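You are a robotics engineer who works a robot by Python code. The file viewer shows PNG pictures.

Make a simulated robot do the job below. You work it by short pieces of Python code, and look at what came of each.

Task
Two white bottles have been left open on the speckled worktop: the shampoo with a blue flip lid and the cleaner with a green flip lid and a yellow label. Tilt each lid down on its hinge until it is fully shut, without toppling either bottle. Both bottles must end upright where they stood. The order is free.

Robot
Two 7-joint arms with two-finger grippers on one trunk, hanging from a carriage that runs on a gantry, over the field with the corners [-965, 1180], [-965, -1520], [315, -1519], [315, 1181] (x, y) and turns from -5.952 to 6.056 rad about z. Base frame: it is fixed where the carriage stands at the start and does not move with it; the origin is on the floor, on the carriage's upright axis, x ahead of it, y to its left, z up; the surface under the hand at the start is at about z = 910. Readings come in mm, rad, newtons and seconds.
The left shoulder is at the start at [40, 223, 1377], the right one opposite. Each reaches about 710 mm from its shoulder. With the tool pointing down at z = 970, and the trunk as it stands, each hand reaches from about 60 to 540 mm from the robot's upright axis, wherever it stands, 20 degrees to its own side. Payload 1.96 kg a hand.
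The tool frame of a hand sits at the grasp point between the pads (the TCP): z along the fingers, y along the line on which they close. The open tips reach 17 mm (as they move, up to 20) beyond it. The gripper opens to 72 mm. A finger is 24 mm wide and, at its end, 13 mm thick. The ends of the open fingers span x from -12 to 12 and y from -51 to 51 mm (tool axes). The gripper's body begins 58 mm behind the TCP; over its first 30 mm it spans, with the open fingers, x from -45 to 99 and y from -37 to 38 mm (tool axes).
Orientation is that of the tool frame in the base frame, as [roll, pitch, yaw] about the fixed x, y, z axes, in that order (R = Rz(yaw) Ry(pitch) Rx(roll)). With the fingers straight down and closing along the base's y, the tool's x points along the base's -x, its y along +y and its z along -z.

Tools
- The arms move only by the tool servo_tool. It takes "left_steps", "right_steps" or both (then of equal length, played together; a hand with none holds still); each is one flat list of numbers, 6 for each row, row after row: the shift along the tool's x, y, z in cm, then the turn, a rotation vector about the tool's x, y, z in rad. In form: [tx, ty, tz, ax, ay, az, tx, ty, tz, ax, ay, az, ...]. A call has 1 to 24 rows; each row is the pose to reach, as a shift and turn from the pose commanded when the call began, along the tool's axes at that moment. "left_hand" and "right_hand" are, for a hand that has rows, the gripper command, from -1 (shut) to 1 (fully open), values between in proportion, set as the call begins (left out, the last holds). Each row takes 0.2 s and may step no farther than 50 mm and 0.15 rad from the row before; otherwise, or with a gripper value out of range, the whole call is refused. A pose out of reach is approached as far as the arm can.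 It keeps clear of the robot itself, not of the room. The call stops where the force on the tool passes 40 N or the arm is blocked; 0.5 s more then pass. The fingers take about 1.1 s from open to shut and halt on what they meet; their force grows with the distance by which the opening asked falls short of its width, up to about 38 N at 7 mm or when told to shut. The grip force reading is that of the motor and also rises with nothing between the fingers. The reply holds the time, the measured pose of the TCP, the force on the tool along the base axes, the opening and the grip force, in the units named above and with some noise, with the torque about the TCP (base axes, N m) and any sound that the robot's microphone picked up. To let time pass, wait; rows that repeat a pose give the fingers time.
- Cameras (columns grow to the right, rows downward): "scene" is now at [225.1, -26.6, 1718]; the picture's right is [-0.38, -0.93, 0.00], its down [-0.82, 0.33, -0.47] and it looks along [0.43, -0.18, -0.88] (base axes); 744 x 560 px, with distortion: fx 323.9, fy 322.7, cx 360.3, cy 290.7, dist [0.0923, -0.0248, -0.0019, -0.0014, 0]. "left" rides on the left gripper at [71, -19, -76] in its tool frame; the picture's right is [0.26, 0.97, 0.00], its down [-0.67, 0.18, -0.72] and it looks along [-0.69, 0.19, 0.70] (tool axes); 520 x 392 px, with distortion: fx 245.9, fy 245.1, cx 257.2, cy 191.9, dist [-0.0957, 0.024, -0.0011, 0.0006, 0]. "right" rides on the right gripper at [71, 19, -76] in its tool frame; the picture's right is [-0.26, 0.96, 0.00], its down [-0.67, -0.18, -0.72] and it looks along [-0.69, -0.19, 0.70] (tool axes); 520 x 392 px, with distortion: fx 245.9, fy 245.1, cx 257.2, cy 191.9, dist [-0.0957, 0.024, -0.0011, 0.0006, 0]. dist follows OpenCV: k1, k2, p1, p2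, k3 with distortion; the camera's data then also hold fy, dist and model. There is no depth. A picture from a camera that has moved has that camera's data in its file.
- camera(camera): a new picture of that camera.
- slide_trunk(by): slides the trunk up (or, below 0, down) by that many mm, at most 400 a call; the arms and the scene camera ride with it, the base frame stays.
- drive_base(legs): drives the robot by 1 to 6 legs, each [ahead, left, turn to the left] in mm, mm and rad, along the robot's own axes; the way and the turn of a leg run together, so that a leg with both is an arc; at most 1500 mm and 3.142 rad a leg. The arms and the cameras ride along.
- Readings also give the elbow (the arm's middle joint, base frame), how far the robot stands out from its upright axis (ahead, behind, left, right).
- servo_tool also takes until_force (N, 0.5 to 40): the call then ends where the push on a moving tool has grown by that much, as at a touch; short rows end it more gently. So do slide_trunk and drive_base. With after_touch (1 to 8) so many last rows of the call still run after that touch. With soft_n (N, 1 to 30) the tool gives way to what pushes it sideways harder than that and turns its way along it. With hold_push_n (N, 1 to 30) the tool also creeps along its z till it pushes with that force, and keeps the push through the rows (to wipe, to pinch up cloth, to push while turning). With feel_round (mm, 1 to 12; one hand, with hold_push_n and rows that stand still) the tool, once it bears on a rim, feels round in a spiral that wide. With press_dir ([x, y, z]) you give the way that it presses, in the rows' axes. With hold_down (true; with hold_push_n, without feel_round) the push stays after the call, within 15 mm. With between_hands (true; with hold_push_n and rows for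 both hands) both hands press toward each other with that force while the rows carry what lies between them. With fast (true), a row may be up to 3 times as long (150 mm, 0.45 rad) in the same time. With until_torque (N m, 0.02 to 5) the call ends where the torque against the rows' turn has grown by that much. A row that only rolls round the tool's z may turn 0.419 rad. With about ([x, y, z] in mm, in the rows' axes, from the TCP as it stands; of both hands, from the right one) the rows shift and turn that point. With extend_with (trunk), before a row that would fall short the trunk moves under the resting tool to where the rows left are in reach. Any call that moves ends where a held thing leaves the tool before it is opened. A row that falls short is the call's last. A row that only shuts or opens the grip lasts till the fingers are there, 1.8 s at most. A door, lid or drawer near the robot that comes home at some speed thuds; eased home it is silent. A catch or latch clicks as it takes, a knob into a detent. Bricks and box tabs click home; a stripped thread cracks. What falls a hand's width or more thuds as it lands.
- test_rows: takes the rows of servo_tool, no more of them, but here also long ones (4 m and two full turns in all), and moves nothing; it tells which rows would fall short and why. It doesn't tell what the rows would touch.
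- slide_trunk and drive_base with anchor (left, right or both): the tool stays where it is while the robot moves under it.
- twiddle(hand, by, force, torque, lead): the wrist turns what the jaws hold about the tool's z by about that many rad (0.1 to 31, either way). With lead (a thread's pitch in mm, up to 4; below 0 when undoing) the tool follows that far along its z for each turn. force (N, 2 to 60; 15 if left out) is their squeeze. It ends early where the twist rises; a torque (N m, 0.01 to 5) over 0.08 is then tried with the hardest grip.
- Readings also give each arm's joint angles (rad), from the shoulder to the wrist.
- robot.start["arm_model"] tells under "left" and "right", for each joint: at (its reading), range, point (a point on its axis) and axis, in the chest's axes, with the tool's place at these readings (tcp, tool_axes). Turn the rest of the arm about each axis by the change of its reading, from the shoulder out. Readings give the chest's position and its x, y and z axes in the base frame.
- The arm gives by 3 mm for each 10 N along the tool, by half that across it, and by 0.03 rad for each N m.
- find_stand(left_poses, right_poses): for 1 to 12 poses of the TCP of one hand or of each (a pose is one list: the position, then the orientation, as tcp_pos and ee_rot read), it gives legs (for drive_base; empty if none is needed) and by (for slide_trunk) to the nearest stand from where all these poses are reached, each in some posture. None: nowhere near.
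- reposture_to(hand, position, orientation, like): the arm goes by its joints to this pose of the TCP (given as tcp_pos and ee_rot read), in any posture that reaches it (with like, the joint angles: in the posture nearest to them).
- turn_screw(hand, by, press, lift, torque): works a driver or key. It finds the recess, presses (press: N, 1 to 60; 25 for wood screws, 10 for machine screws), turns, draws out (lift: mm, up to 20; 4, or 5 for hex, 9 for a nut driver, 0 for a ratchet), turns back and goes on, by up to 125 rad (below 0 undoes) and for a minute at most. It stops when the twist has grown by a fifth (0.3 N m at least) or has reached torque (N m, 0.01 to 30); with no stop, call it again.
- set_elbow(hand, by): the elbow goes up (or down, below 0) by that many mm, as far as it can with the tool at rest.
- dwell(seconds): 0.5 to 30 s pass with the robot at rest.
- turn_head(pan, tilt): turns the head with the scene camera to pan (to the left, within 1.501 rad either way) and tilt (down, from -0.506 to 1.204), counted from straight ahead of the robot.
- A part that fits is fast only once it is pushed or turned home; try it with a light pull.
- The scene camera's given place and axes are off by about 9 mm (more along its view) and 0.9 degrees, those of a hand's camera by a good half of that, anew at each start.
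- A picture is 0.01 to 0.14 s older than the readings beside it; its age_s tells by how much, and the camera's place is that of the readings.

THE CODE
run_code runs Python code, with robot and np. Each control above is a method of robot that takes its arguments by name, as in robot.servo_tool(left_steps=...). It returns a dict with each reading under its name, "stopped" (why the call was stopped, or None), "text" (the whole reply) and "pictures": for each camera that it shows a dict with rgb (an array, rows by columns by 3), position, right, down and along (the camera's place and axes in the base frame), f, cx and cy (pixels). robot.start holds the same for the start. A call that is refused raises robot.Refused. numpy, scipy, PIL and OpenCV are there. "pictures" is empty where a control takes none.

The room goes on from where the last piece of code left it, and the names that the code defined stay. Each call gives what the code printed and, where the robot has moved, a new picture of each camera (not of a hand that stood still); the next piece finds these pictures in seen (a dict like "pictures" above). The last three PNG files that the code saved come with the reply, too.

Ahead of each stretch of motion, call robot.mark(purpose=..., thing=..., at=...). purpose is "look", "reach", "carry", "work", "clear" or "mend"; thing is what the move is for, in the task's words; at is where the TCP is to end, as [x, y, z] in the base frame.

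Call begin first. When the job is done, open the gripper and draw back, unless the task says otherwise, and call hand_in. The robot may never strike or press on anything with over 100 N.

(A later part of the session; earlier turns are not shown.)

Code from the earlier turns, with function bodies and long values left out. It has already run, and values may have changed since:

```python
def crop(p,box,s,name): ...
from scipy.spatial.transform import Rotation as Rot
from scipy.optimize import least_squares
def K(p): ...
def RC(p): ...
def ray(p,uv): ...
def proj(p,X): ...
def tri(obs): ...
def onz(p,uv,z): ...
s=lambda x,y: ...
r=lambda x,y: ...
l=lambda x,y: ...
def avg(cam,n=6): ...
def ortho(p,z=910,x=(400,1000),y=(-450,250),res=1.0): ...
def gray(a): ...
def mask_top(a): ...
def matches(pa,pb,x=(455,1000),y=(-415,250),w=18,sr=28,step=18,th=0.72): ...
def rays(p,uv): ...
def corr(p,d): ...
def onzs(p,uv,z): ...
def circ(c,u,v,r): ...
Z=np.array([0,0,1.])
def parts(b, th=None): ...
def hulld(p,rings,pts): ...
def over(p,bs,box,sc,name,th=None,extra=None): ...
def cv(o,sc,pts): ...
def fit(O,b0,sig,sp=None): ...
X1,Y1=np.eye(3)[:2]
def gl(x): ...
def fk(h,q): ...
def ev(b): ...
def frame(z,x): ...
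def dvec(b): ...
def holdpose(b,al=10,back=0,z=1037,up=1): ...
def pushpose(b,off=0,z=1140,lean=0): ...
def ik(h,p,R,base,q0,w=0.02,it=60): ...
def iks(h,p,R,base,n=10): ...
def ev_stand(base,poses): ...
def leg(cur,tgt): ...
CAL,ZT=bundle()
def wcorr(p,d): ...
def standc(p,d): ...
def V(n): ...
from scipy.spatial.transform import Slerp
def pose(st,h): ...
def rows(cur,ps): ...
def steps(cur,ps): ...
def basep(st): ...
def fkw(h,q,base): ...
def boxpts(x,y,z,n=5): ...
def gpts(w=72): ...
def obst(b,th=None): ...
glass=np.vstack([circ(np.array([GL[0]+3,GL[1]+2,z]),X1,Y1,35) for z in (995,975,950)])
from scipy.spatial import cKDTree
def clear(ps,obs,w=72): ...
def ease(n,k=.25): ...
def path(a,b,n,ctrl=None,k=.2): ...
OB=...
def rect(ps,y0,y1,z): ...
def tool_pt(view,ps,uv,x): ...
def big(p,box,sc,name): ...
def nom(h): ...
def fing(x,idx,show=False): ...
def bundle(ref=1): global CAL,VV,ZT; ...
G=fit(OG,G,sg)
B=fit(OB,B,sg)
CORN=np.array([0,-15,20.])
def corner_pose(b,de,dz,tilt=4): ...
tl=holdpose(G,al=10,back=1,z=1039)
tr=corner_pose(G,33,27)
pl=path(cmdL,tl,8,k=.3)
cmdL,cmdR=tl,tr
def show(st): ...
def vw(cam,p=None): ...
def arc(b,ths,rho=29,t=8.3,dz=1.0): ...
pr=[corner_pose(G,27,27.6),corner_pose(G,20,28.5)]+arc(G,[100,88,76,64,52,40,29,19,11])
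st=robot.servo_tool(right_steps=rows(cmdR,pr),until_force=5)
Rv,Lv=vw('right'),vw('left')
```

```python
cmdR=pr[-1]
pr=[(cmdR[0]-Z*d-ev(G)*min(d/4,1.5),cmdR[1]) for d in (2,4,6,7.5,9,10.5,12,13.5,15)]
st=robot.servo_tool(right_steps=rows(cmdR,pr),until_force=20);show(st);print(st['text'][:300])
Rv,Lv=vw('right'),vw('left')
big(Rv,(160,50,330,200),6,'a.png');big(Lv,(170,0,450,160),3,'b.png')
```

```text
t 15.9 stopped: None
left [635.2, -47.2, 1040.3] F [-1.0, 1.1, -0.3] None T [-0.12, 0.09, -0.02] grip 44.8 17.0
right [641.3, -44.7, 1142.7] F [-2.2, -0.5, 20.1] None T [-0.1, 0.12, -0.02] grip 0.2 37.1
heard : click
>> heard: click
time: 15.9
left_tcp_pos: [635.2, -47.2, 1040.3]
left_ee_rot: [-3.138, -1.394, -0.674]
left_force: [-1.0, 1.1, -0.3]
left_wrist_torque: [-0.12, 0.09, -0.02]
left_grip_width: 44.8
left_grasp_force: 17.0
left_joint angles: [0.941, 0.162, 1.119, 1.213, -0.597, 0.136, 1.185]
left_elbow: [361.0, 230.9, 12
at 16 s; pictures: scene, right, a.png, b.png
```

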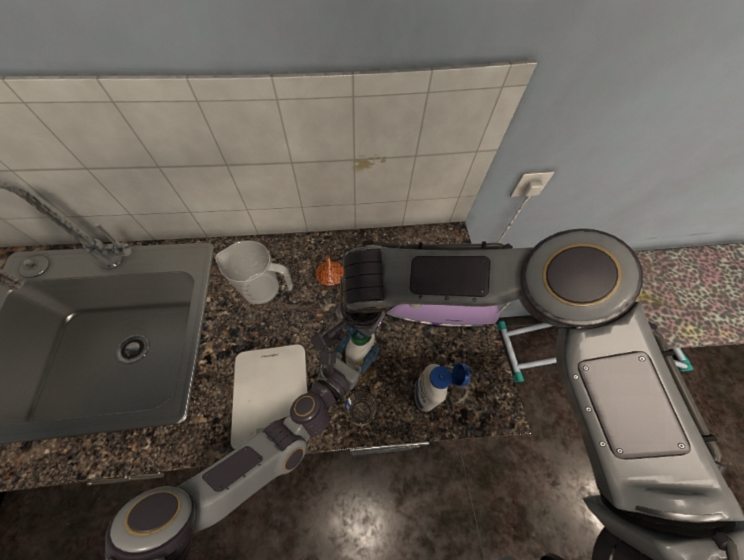

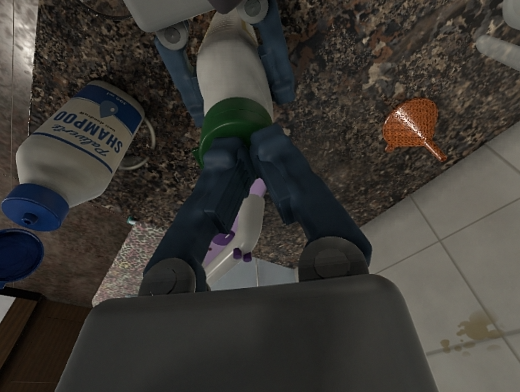

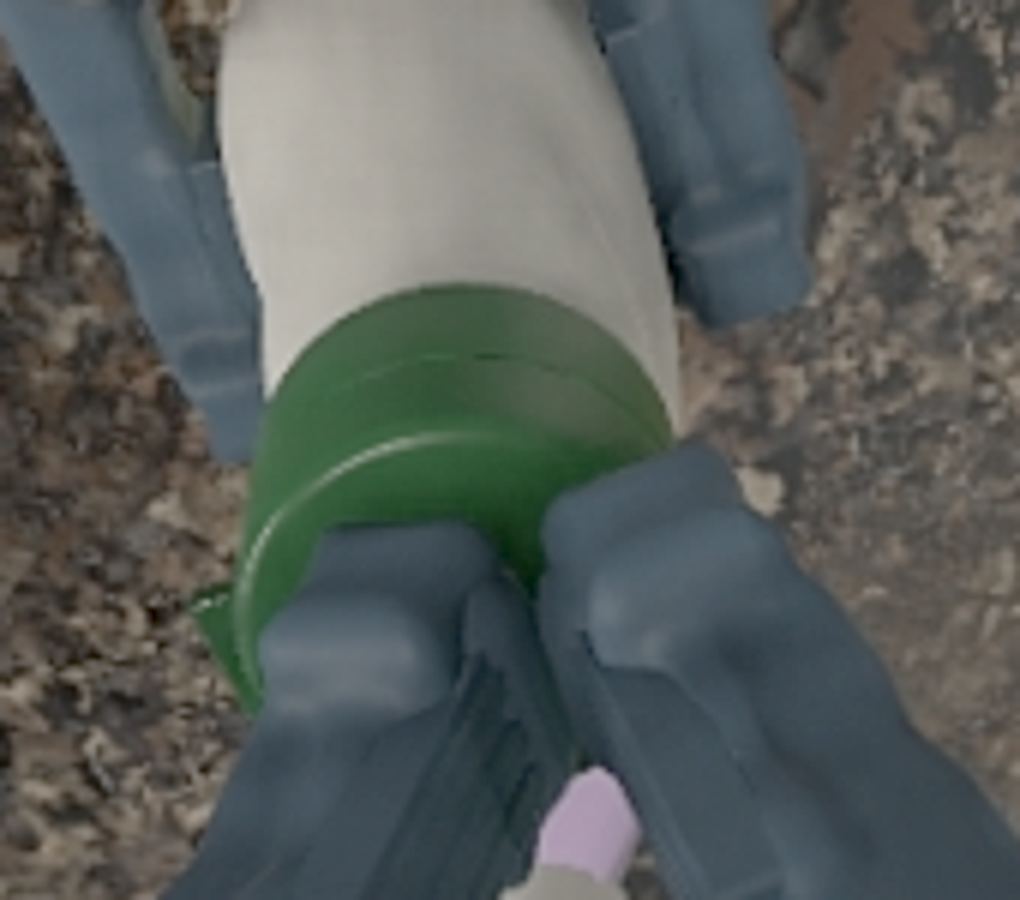

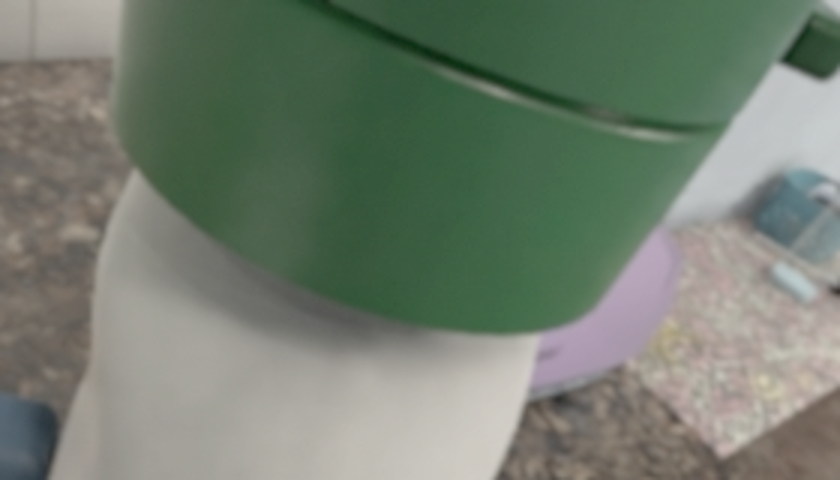

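```python
cmdR=pr[-1]
hB=holdpose(B,al=10,back=1,z=1035)
preB=(hB[0]-hB[1][:,2]*115+Z*12,hB[1])
retL=(np.array([535,18,preB[0][2]]),hB[1])
D=preB[0]-retL[0];st2=[199.9+D[0],-69.6+D[1],1377,.301];print('D',D,'stand2',st2)
preR=corner_pose(B,33,75);retR=(preR[0]-D,preR[1]);print(retR[0],retL[0])
print(ev_stand(st2,[('left',hB),('left',preB),('right',preR),('right',corner_pose(B,33,27)),('right',corner_pose(B,-29,2))]))
def path2(a,b,n,ctrl,u0=0.,k=.25):
    sl=Slerp([0,1],Rot.from_matrix([a[1],b[1]]));c=np.array(ctrl,float);out=[]
    for u in ease(n,k):
        v=np.clip((u-u0)/(1-u0),0,1);v=v*v*(3-2*v)*.5+v*.5
        out.append(((1-u)**2*a[0]+2*u*(1-u)*c+u*u*b[0],sl(v).as_matrix()))
    return out
pl=path2(cmdL,retL,12,cmdL[0]-cmdL[1][:,2]*100,u0=.35)
pr=path2(cmdR,retR,8,cmdR[0]+Z*45,u0=.15)
print(steps(cmdL,pl).max(0),steps(cmdR,pr).max(0))
oG=obst(G,0.);oB=obst(B)
print(clear(pl,oG).round(),clear(pl,glass).round())
ride=[(retL[0]+D*u,retL[1]) for u in np.linspace(0,1,15)];rideR=[(retR[0]+D*u,retR[1]) for u in np.linspace(0,1,15)]
print(clear(ride,np.vstack([oG,oB])).round(),clear(ride,glass).round(),clear(rideR,np.vstack([oG,oB]),4).round())
print(np.array([cKDTree(gpts()@cmdL[1].T+cmdL[0]).query(gpts(4)@R2.T+p2)[0].min() for (p2,R2) in pr]).round())
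print(robot.test_rows(right_steps=rows(cmdR,pr))['text'],robot.test_rows(left_steps=rows(cmdL,pl))['text'])
```

```text
D [-104.12 -202.02    0.  ] stand2 [np.float64(95.77692872650854), np.float64(-271.61815215769514), 1377, 0.301]
[ 642.39  -59.28 1200.93] [ 535.     18.   1067.14]
[0.49 0.39 0.5  0.5  0.28]
[17.49  0.12] [12.03  0.14]
[12. 12. 12. 16. 23. 31. 37. 42. 46. 49. 51. 52.] [11. 14. 16. 19. 24. 29. 34. 38. 41. 43. 45. 46.]
[52. 58. 66. 76. 79. 68. 56. 45. 37. 33. 34. 39. 46. 54. 65.] [46. 47. 51. 55. 57. 57. 58. 59. 57. 57. 59. 65. 74. 85. 98.] [56. 56. 56. 59. 66. 75. 83. 72. 59. 49. 42. 40. 38. 38. 41.]
[27. 29. 29. 29. 34. 39. 44. 47.]
every row is in reach every row is in reach
at 16 s; pictures: scene
```

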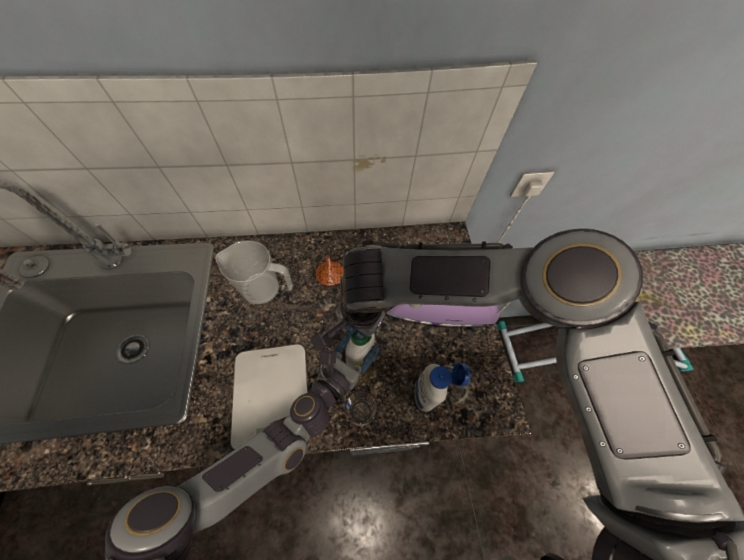

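```python
pr=path2(cmdR,retR,9,cmdR[0]+Z*45,u0=.25);print(steps(cmdR,pr).max(0))
robot.mark(purpose='clear',thing='green flip lid of the cleaner',at=retR[0].round().tolist())
st=robot.servo_tool(right_steps=rows(cmdR,pr));show(st);cmdR=retR
Rv,Lv=vw('right'),vw('left')
over(Rv,[G],(160,20,360,200),5,'a.png',th=0.);big(Lv,(170,0,450,160),3,'b.png')
```

```text
[11.1   0.14]
t 18.2 stopped: None
left [634.7, -47.5, 1040.2] F [-0.7, -0.7, -0.2] None T [0.03, 0.0, -0.02] grip 44.8 16.4
right [643.9, -60.0, 1200.8] F [0.4, -0.9, -0.3] None T [-0.01, 0.05, 0.01] grip 0.2 35.9
at 18 s; pictures: scene, right, a.png, b.png
```

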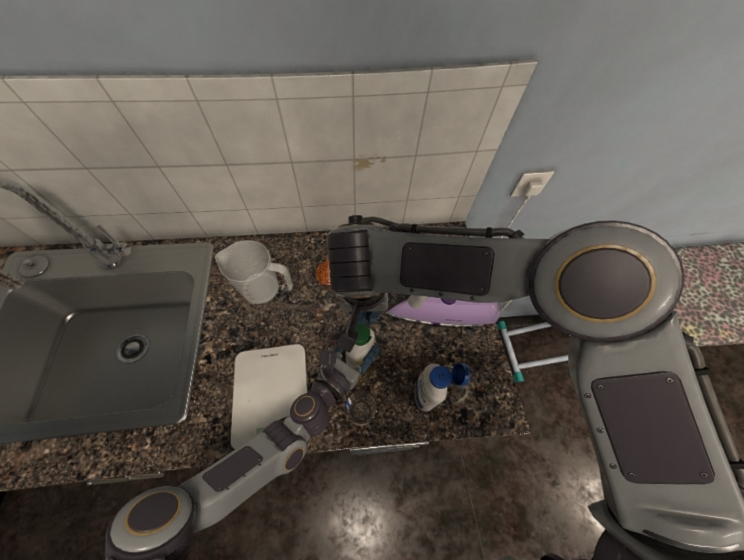

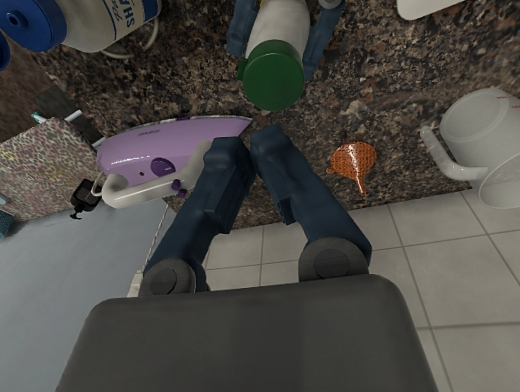

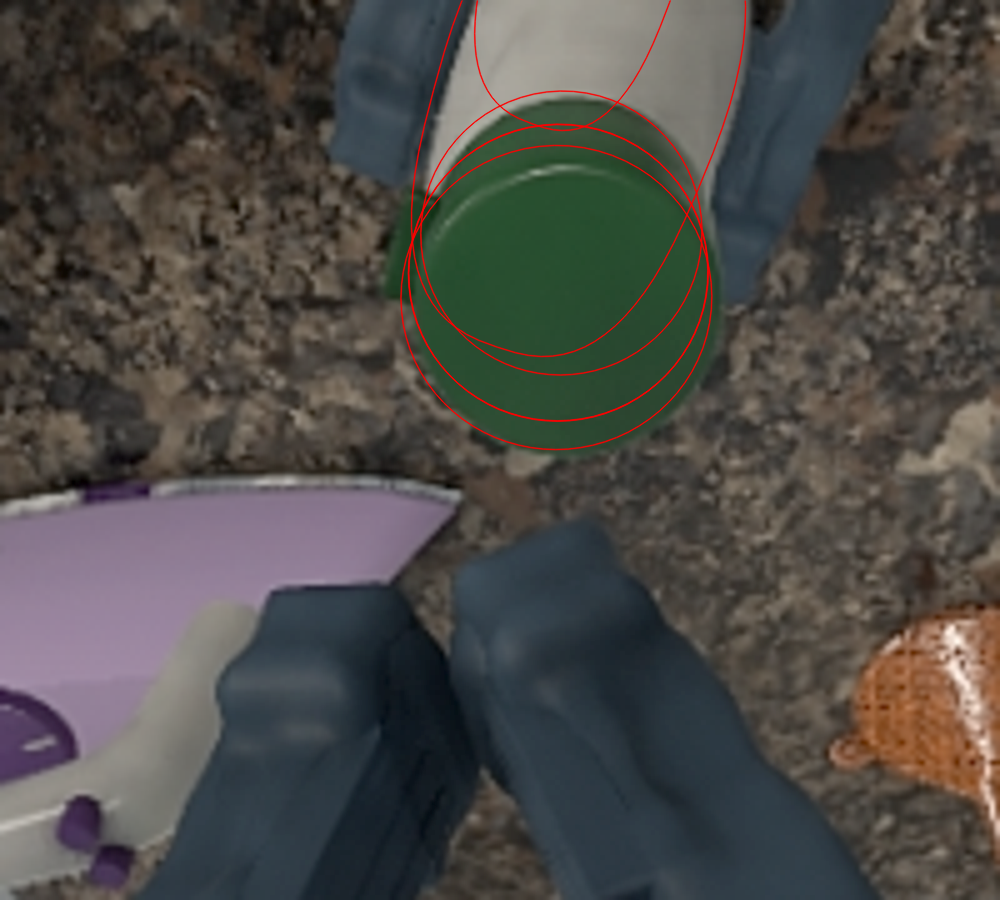

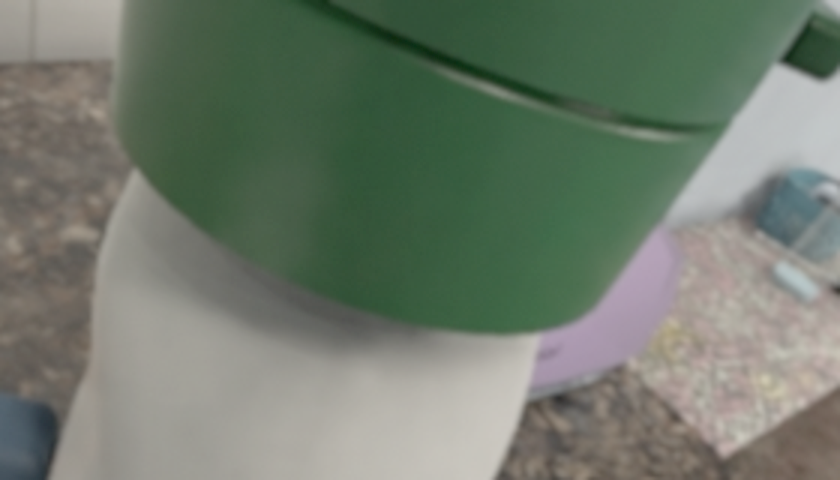

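```python
robot.mark(purpose='clear',thing='cleaner bottle',at=retL[0].round().tolist())
st=robot.servo_tool(left_steps=[0]*6,left_hand=1)
assert st['left_grip_width']>68,st['text']
st=robot.servo_tool(left_steps=rows(cmdL,pl));show(st);cmdL=retL;print(retL[0],st['left_joint angles'],st['left_elbow'],st['chest position'])
Rv,Lv=vw('right'),vw('left')
over(Rv,[G],(160,0,360,180),5,'a.png',th=0.);over(Lv,[G],(200,0,520,260),3,'b.png',th=0.)
```

```text
t 21.8 stopped: None
left [534.2, 17.5, 1067.3] F [-0.2, 0.7, 0.8] None T [0.0, -0.01, 0.0] grip 72.2 0.1
right [643.8, -60.0, 1200.8] F [0.1, 0.2, 0.4] None T [0.01, -0.01, 0.0] grip 0.2 35.8
[ 535.     18.   1067.14] [0.553, 0.302, 1.227, 1.737, -1.333, 0.55, 0.375] [278.7, 240.2, 1156.9] [200.3, -70.1, 1376.6]
at 22 s; pictures: scene, left, a.png, b.png
```

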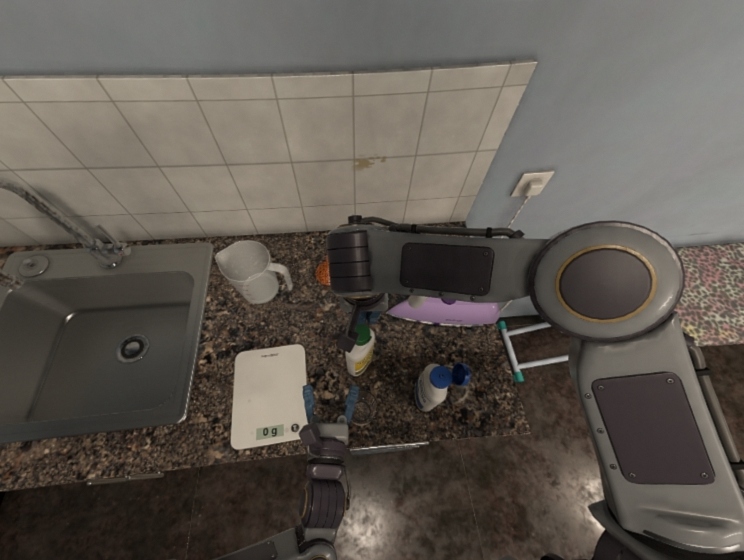

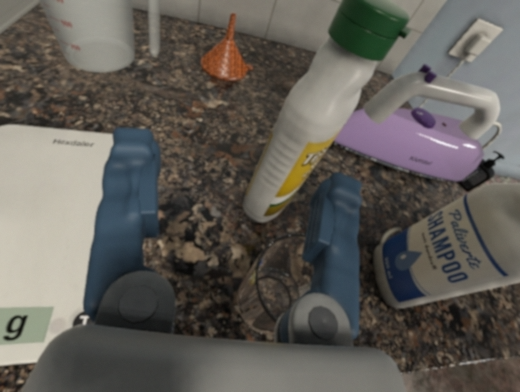

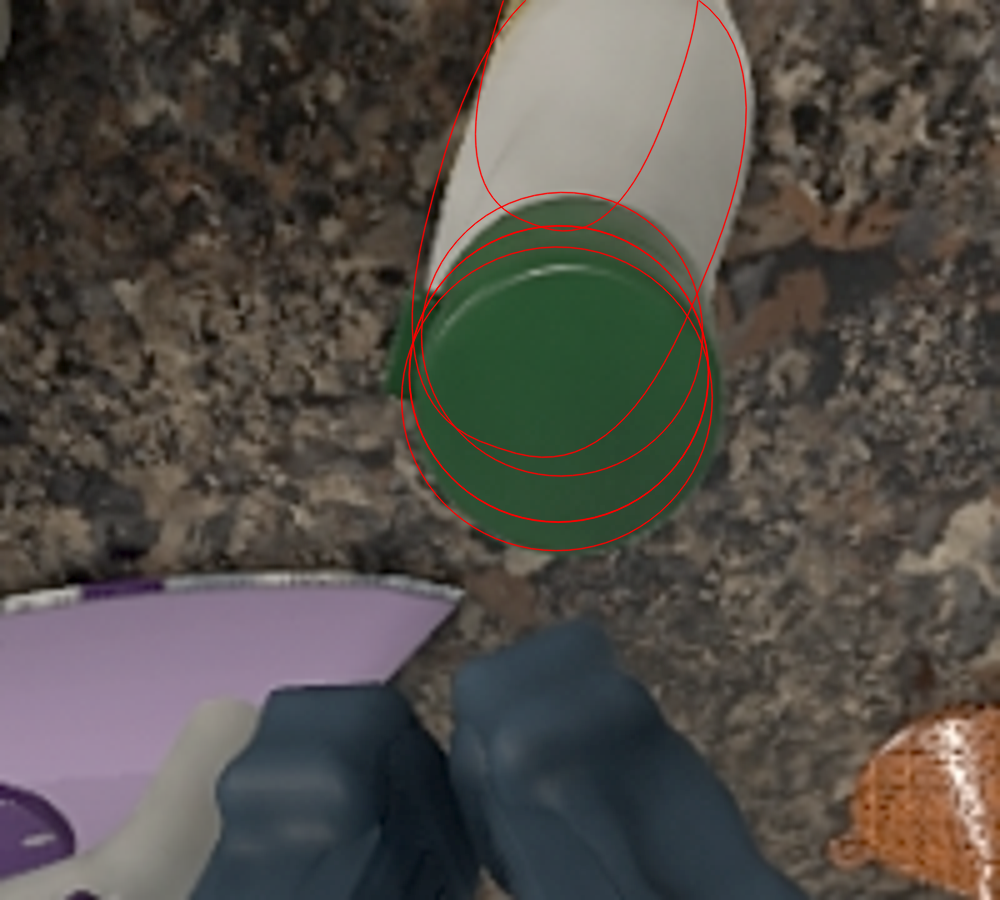

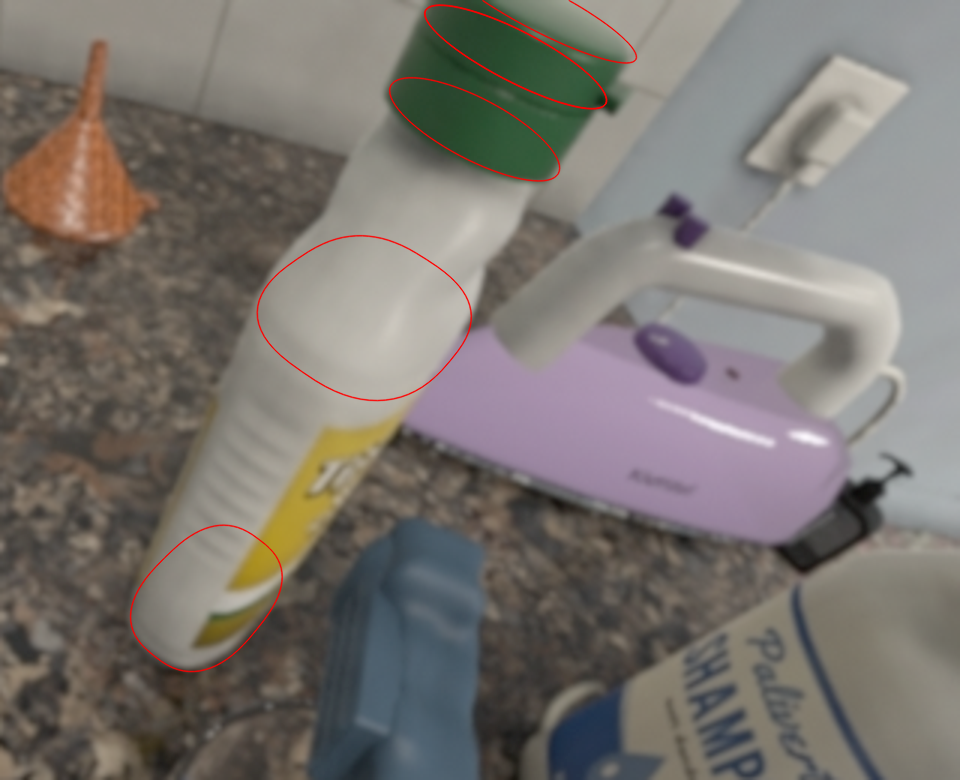

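```python
cur=st['robot x, y, heading'];lg=leg(cur,[cur[0]+D[0],cur[1]+D[1],cur[2]]);print(lg)
robot.mark(purpose='reach',thing='shampoo bottle',at=preB[0].round().tolist())
st=robot.drive_base(legs=[lg]);show(st);print(st['robot x, y, heading'],preB[0],preR[0])
S3,R3,L3=avg('scene',4),avg('right'),avg('left')
over(vw('right',R3),[B],(190,0,400,170),5,'a.png');over(vw('left',L3),[B],(150,0,380,250),4,'b.png')
```

```text
[-159.33516064951905, -162.06558657971223, 0.0]
t 23.7 stopped: None
left [430.7, -182.5, 1067.2] F [-0.8, -0.5, -0.6] None T [-0.01, 0.04, -0.01] grip 72.2 0.2
right [540.4, -259.4, 1199.8] F [-0.1, 0.1, -0.1] None T [-0.02, 0.01, -0.02] grip 0.2 35.6
[91.9, -275.4, 0.3] [ 430.88 -184.02 1067.14] [ 538.27 -261.29 1200.93]
at 24 s; pictures: scene, right, left, a.png, b.png
```

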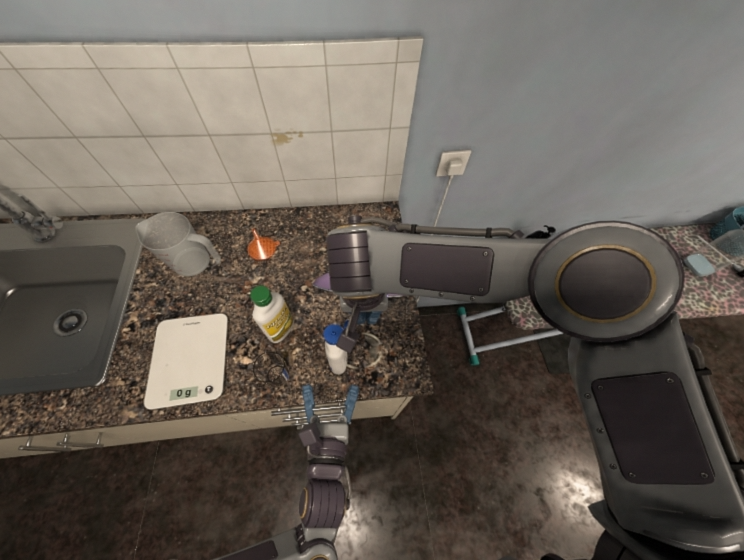

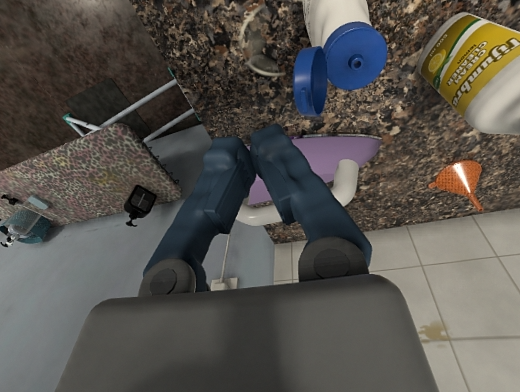

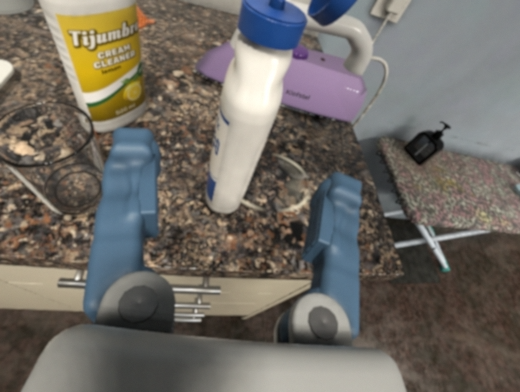

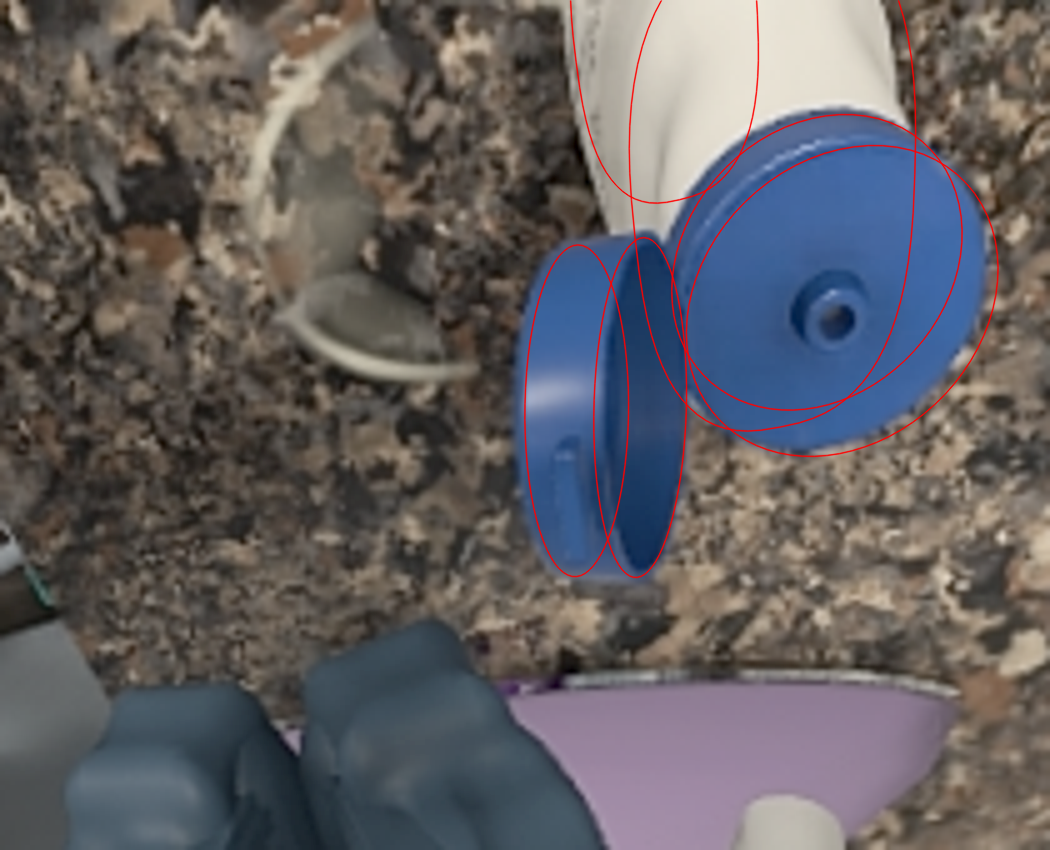

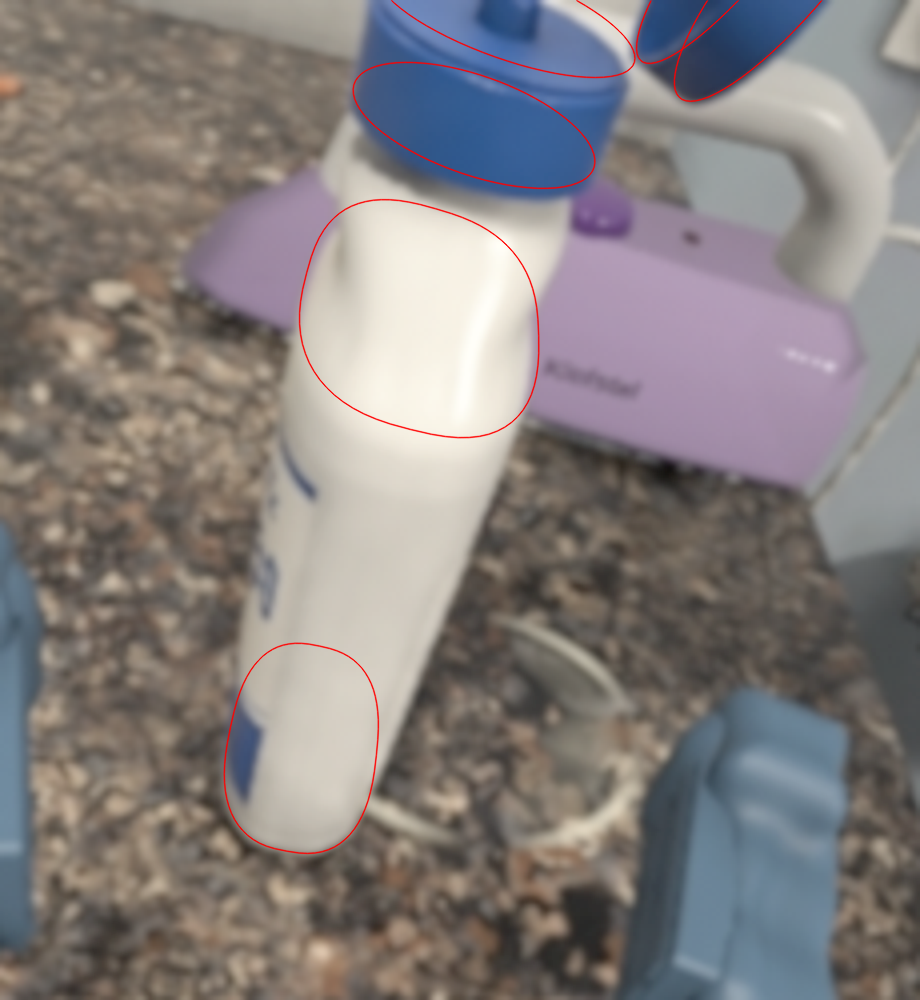

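```python
VV['R3']=vw('right',R3);VV['L3']=vw('left',L3);VV['S3']=vw('scene',S3)
OB3=[('R3','cap',cv((190,0),5,[(835,107),(750,132),(680,205),(905,125),(965,180),(988,255),(960,350),(880,425),(795,450),(720,420)])),
('R3','lid',cv((190,0),5,[(640,231),(565,242),(528,295),(515,400),(530,520),(570,576),(645,580),(680,480),(687,350)])),
('R3','body',cv((190,0),5,[(566,20),(590,160),(612,230)])),
('L3','cap',cv((150,0),4,[(352,112),(368,20),(420,170),(520,198),(585,190),(612,135),(628,85)])),
('L3','lid',cv((150,0),4,[(640,60),(690,101),(760,65),(820,10),(645,20)])),
('L3','body',cv((150,0),4,[(300,330),(275,470),(240,660),(225,780),(250,840),(310,855),(360,825),(410,710),(500,480),(533,380)]))]
B3=fit(OB3+[o for o in OB if o[0]=='R2'],B,np.array([3,3,2,1,1,.06,.1,2,1,2,2,6]))
pL,pR=pose(st,'left'),pose(st,'right')
print('B in left tool',pL[1].T@(np.array([B3[0],B3[1],1035])-pL[0]))
dL=cv((150,0),4,[(505,617),(580,645),(630,705),(635,790),(560,843),(450,843),(385,812)])
dR=cv((190,0),5,[(365,25),(290,80),(247,190),(280,315),(350,372),(470,378)])
dR2=cv((0,50),6,[(830,305),(880,400),(850,520),(750,577)])
o=least_squares(lambda x:np.concatenate([hulld(VV[n],[circ(x[:3],X1,Y1,x[3]),circ(np.r_[x[:2],ZT],X1,Y1,x[3]-3)],d) for n,d in (('L3',dL),('R3',dR),('R2',dR2))]),[548,-252,935,45]);print('dish',o.x,o.fun)
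over(VV['R3'],[B3],(190,0,400,170),5,'a.png',extra=[circ(o.x[:3],X1,Y1,o.x[3])]);over(VV['L3'],[B3],(150,0,380,250),4,'b.png',extra=[circ(o.x[:3],X1,Y1,o.x[3])])
```

```text
rms 1.562215702690992 [ 543.82 -195.32 1104.81   20.02   17.29   -1.65    1.97    7.54    0.08   37.64   22.18  141.38] psi -94.62235255283673 th 112.94104937855327
B in left tool [-12.62   2.53 117.61]
dish [ 567.93 -263.52  893.21   48.52] [-1.89 -0.73 -0.53  1.12 -4.42 -1.58  2.2  -0.52  0.92  2.25  1.91  0.43 -0.93  3.19 -0.04 -1.96  0.79]
at 24 s; pictures: a.png, b.png
```

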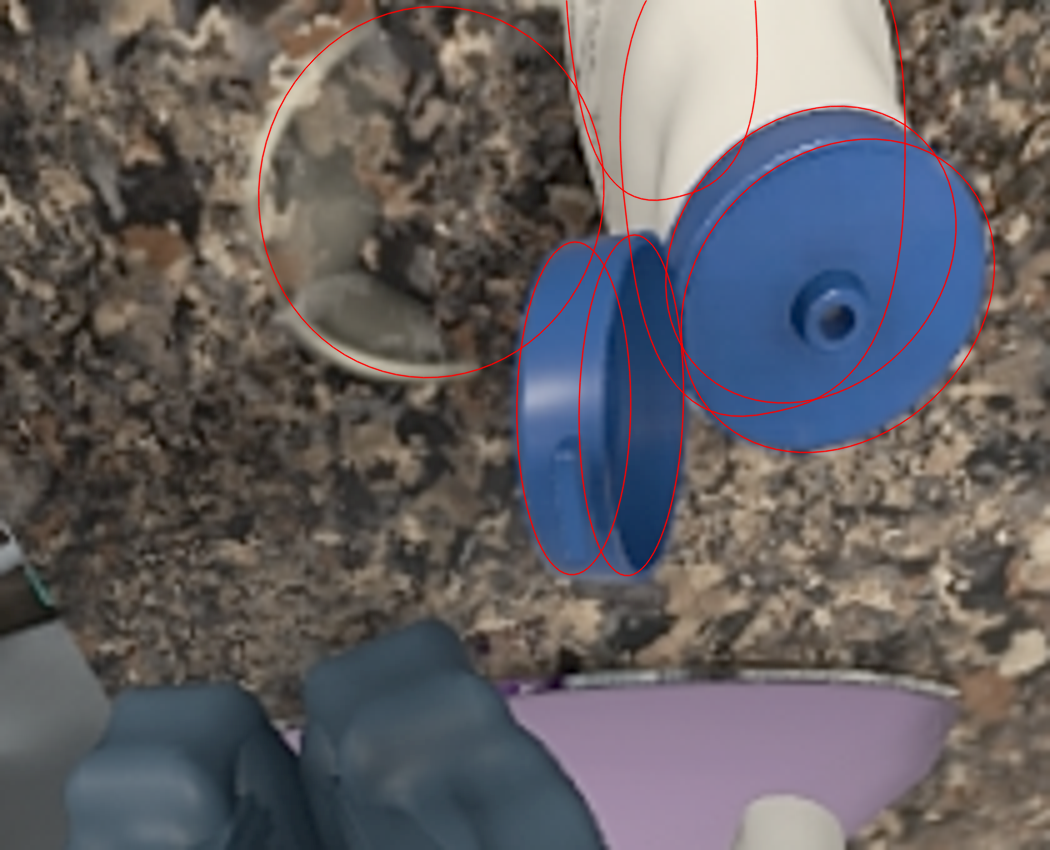

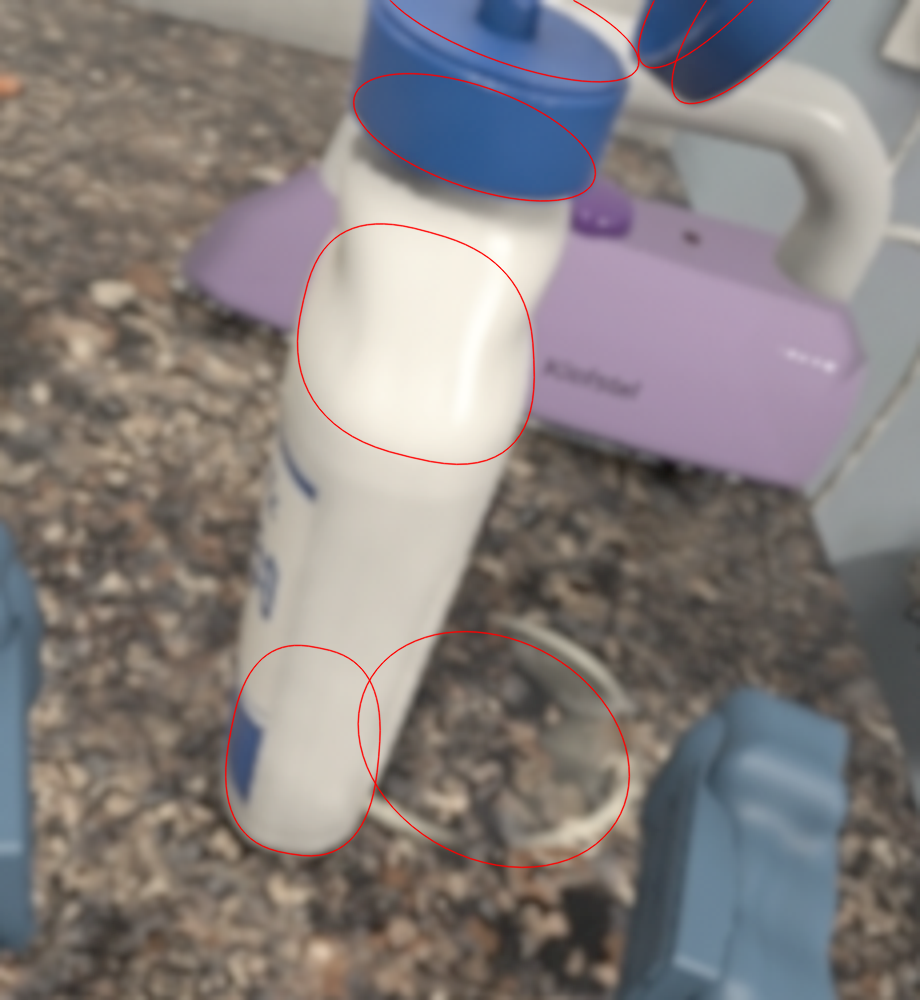

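```python
B=B3.copy();B[:2]=[544.1,-195.1];B[5]=np.radians(-95);B[6]=np.radians(112);B[7]=9.5;B[8]=0.5
cmdL=(pL[0],cmdL[1]);cmdR=(pR[0]+[0,0,.5],cmdR[1])
tl=holdpose(B,al=10,back=1,z=1034);tr=corner_pose(B,37,26)
pl=path(cmdL,tl,9,ctrl=tl[0]-tl[1][:,2]*65,k=.3);pr=path(cmdR,tr,9,ctrl=tr[0]+Z*32,k=.3)
print(clear(pl,obst(B)).round(),clear(pl,glass).round(),tr[0])
tt=robot.test_rows(left_steps=rows(cmdL,pl),right_steps=rows(cmdR,pr))['text'];print(tt)
assert 'every row is in reach' in tt
robot.mark(purpose='reach',thing='shampoo bottle',at=tl[0].round().tolist())
st=robot.servo_tool(left_steps=rows(cmdL,pl),right_steps=rows(cmdR,pr));cmdL,cmdR=tl,tr
show(st);print(tl[0],tr[0])
if st['stopped'] is None and np.linalg.norm(pose(st,'left')[0]-tl[0])<3:
    st=robot.servo_tool(left_steps=[0]*6,left_hand=2*38.5/72-1);show(st)
Rv,Lv=vw('right'),vw('left')
over(Rv,[B],(230,0,450,200),5,'a.png');big(Lv,(140,0,440,330),3,'b.png')
```

```text
[61. 52. 39. 27. 18. 14. 14. 14. 14.] [95. 89. 82. 76. 73. 67. 64. 64. 64.] [ 537.9  -265.91 1151.81]
every row is in reach
t 26.0 stopped: None
left [542.4, -195.5, 1034.9] F [0.1, 0.2, 0.3] None T [-0.01, 0.0, 0.03] grip 72.2 0.0
right [537.1, -266.6, 1152.6] F [0.2, -0.3, -0.2] None T [-0.04, -0.01, -0.01] grip 0.2 36.1
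[ 543.12 -195.01 1034.17] [ 537.9  -265.91 1151.81]
t 27.2 stopped: None
left [542.5, -195.5, 1034.9] F [-0.2, -0.1, 0.3] [0.01, 0.08, 0.0] T [-0.01, -0.05, -0.01] grip 42.6 17.9
right [537.1, -266.6, 1152.6] F [-0.4, -0.4, 0.0] [-0.11, -0.04, -0.07] T [-0.01, 0.0, 0.02] grip 0.2 36.2
at 27 s; pictures: scene, right, left, a.png, b.png
```

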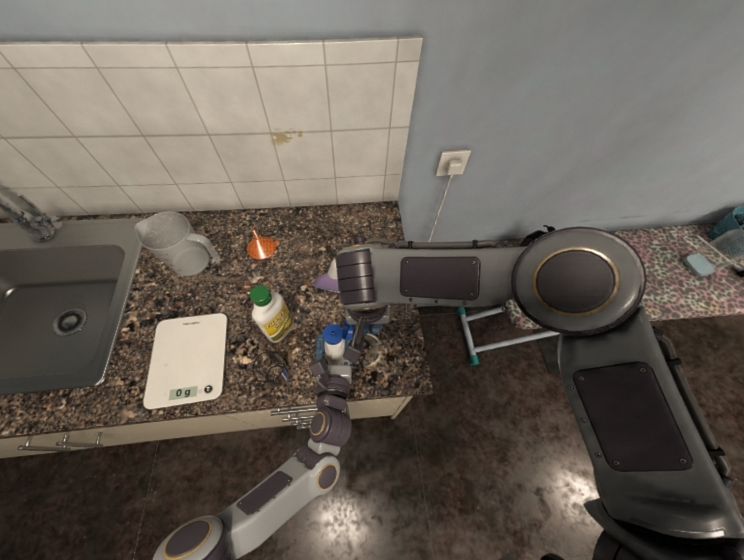

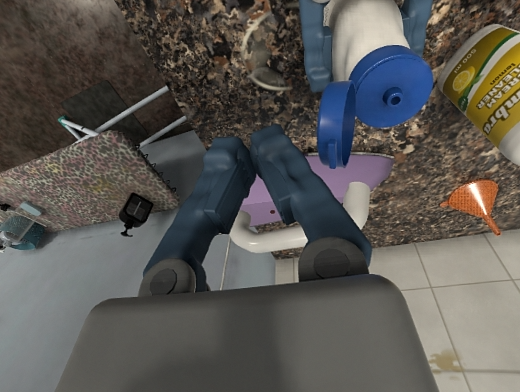

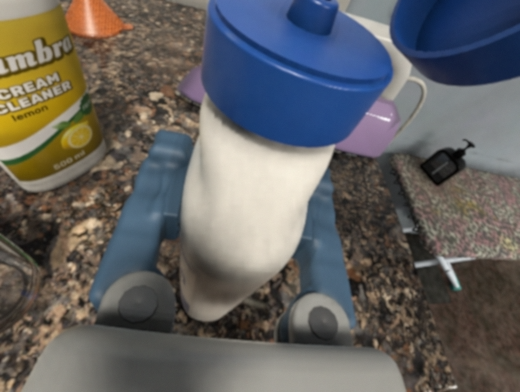

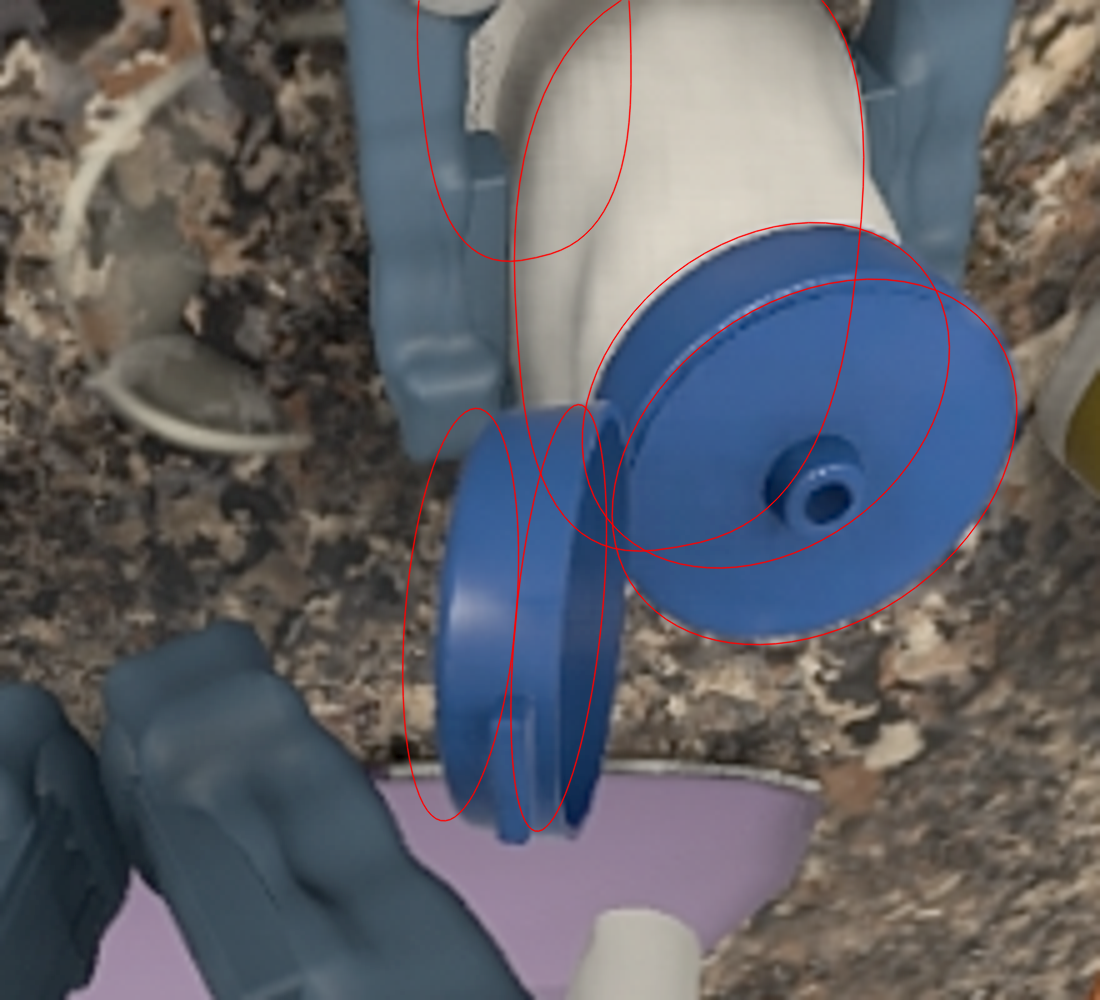

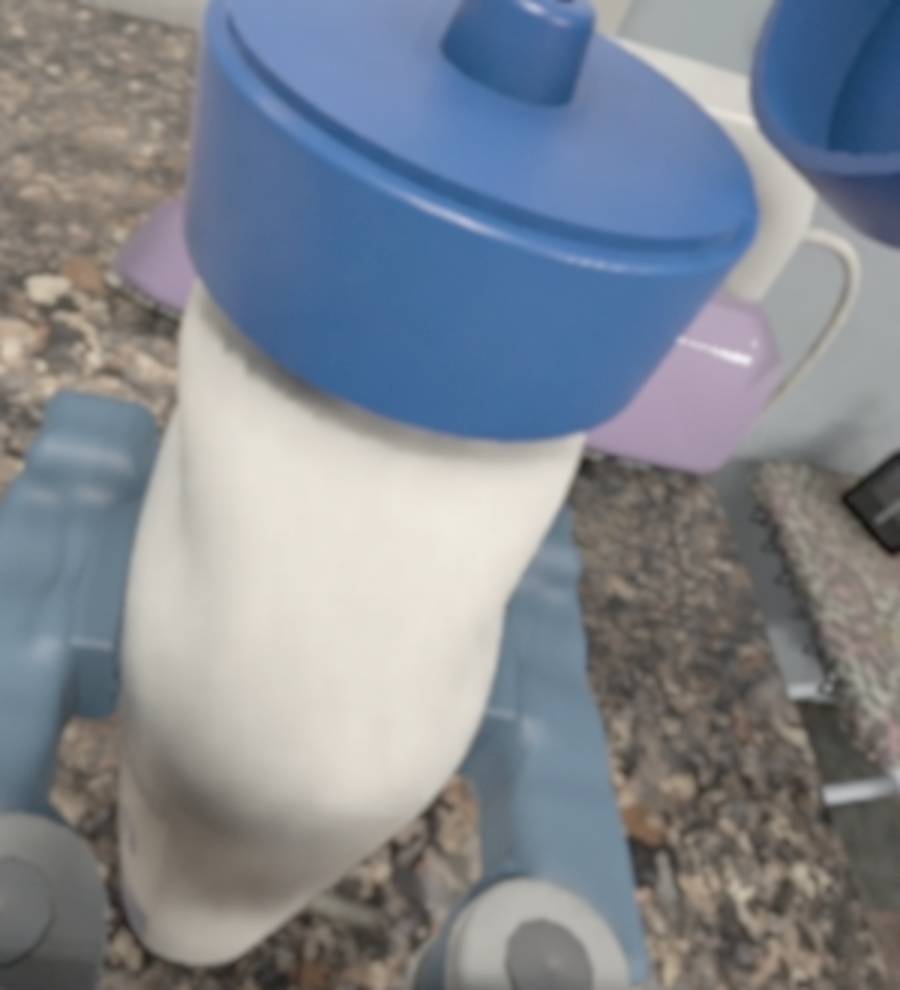

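```python
pr=[corner_pose(B,30,27),corner_pose(B,22,28)]+arc(B,[100,88,76,64,52,40,29,19,11],t=10,dz=0)
tt=robot.test_rows(right_steps=rows(cmdR,pr))['text'];print(tt);assert 'every row is in reach' in tt
robot.mark(purpose='work',thing='blue flip lid of the shampoo',at=corner_pose(B,-29,10)[0].round().tolist())
st=robot.servo_tool(right_steps=rows(cmdR,pr),until_force=5);show(st);print(pr[-1][0])
Rv,Lv=vw('right'),vw('left')
big(Rv,(160,40,350,200),5,'a.png');big(Lv,(170,0,470,180),3,'b.png')
```

```text
every row is in reach
t 30.6 stopped: None
left [542.5, -195.6, 1034.9] F [0.2, 0.2, -0.7] None T [-0.01, -0.02, 0.03] grip 42.6 18.1
right [542.7, -204.0, 1140.8] F [0.2, 0.4, 0.7] None T [0.02, -0.01, 0.01] grip 0.2 35.7
[ 543.44 -202.6  1141.16]
at 31 s; pictures: scene, right, a.png, b.png
```

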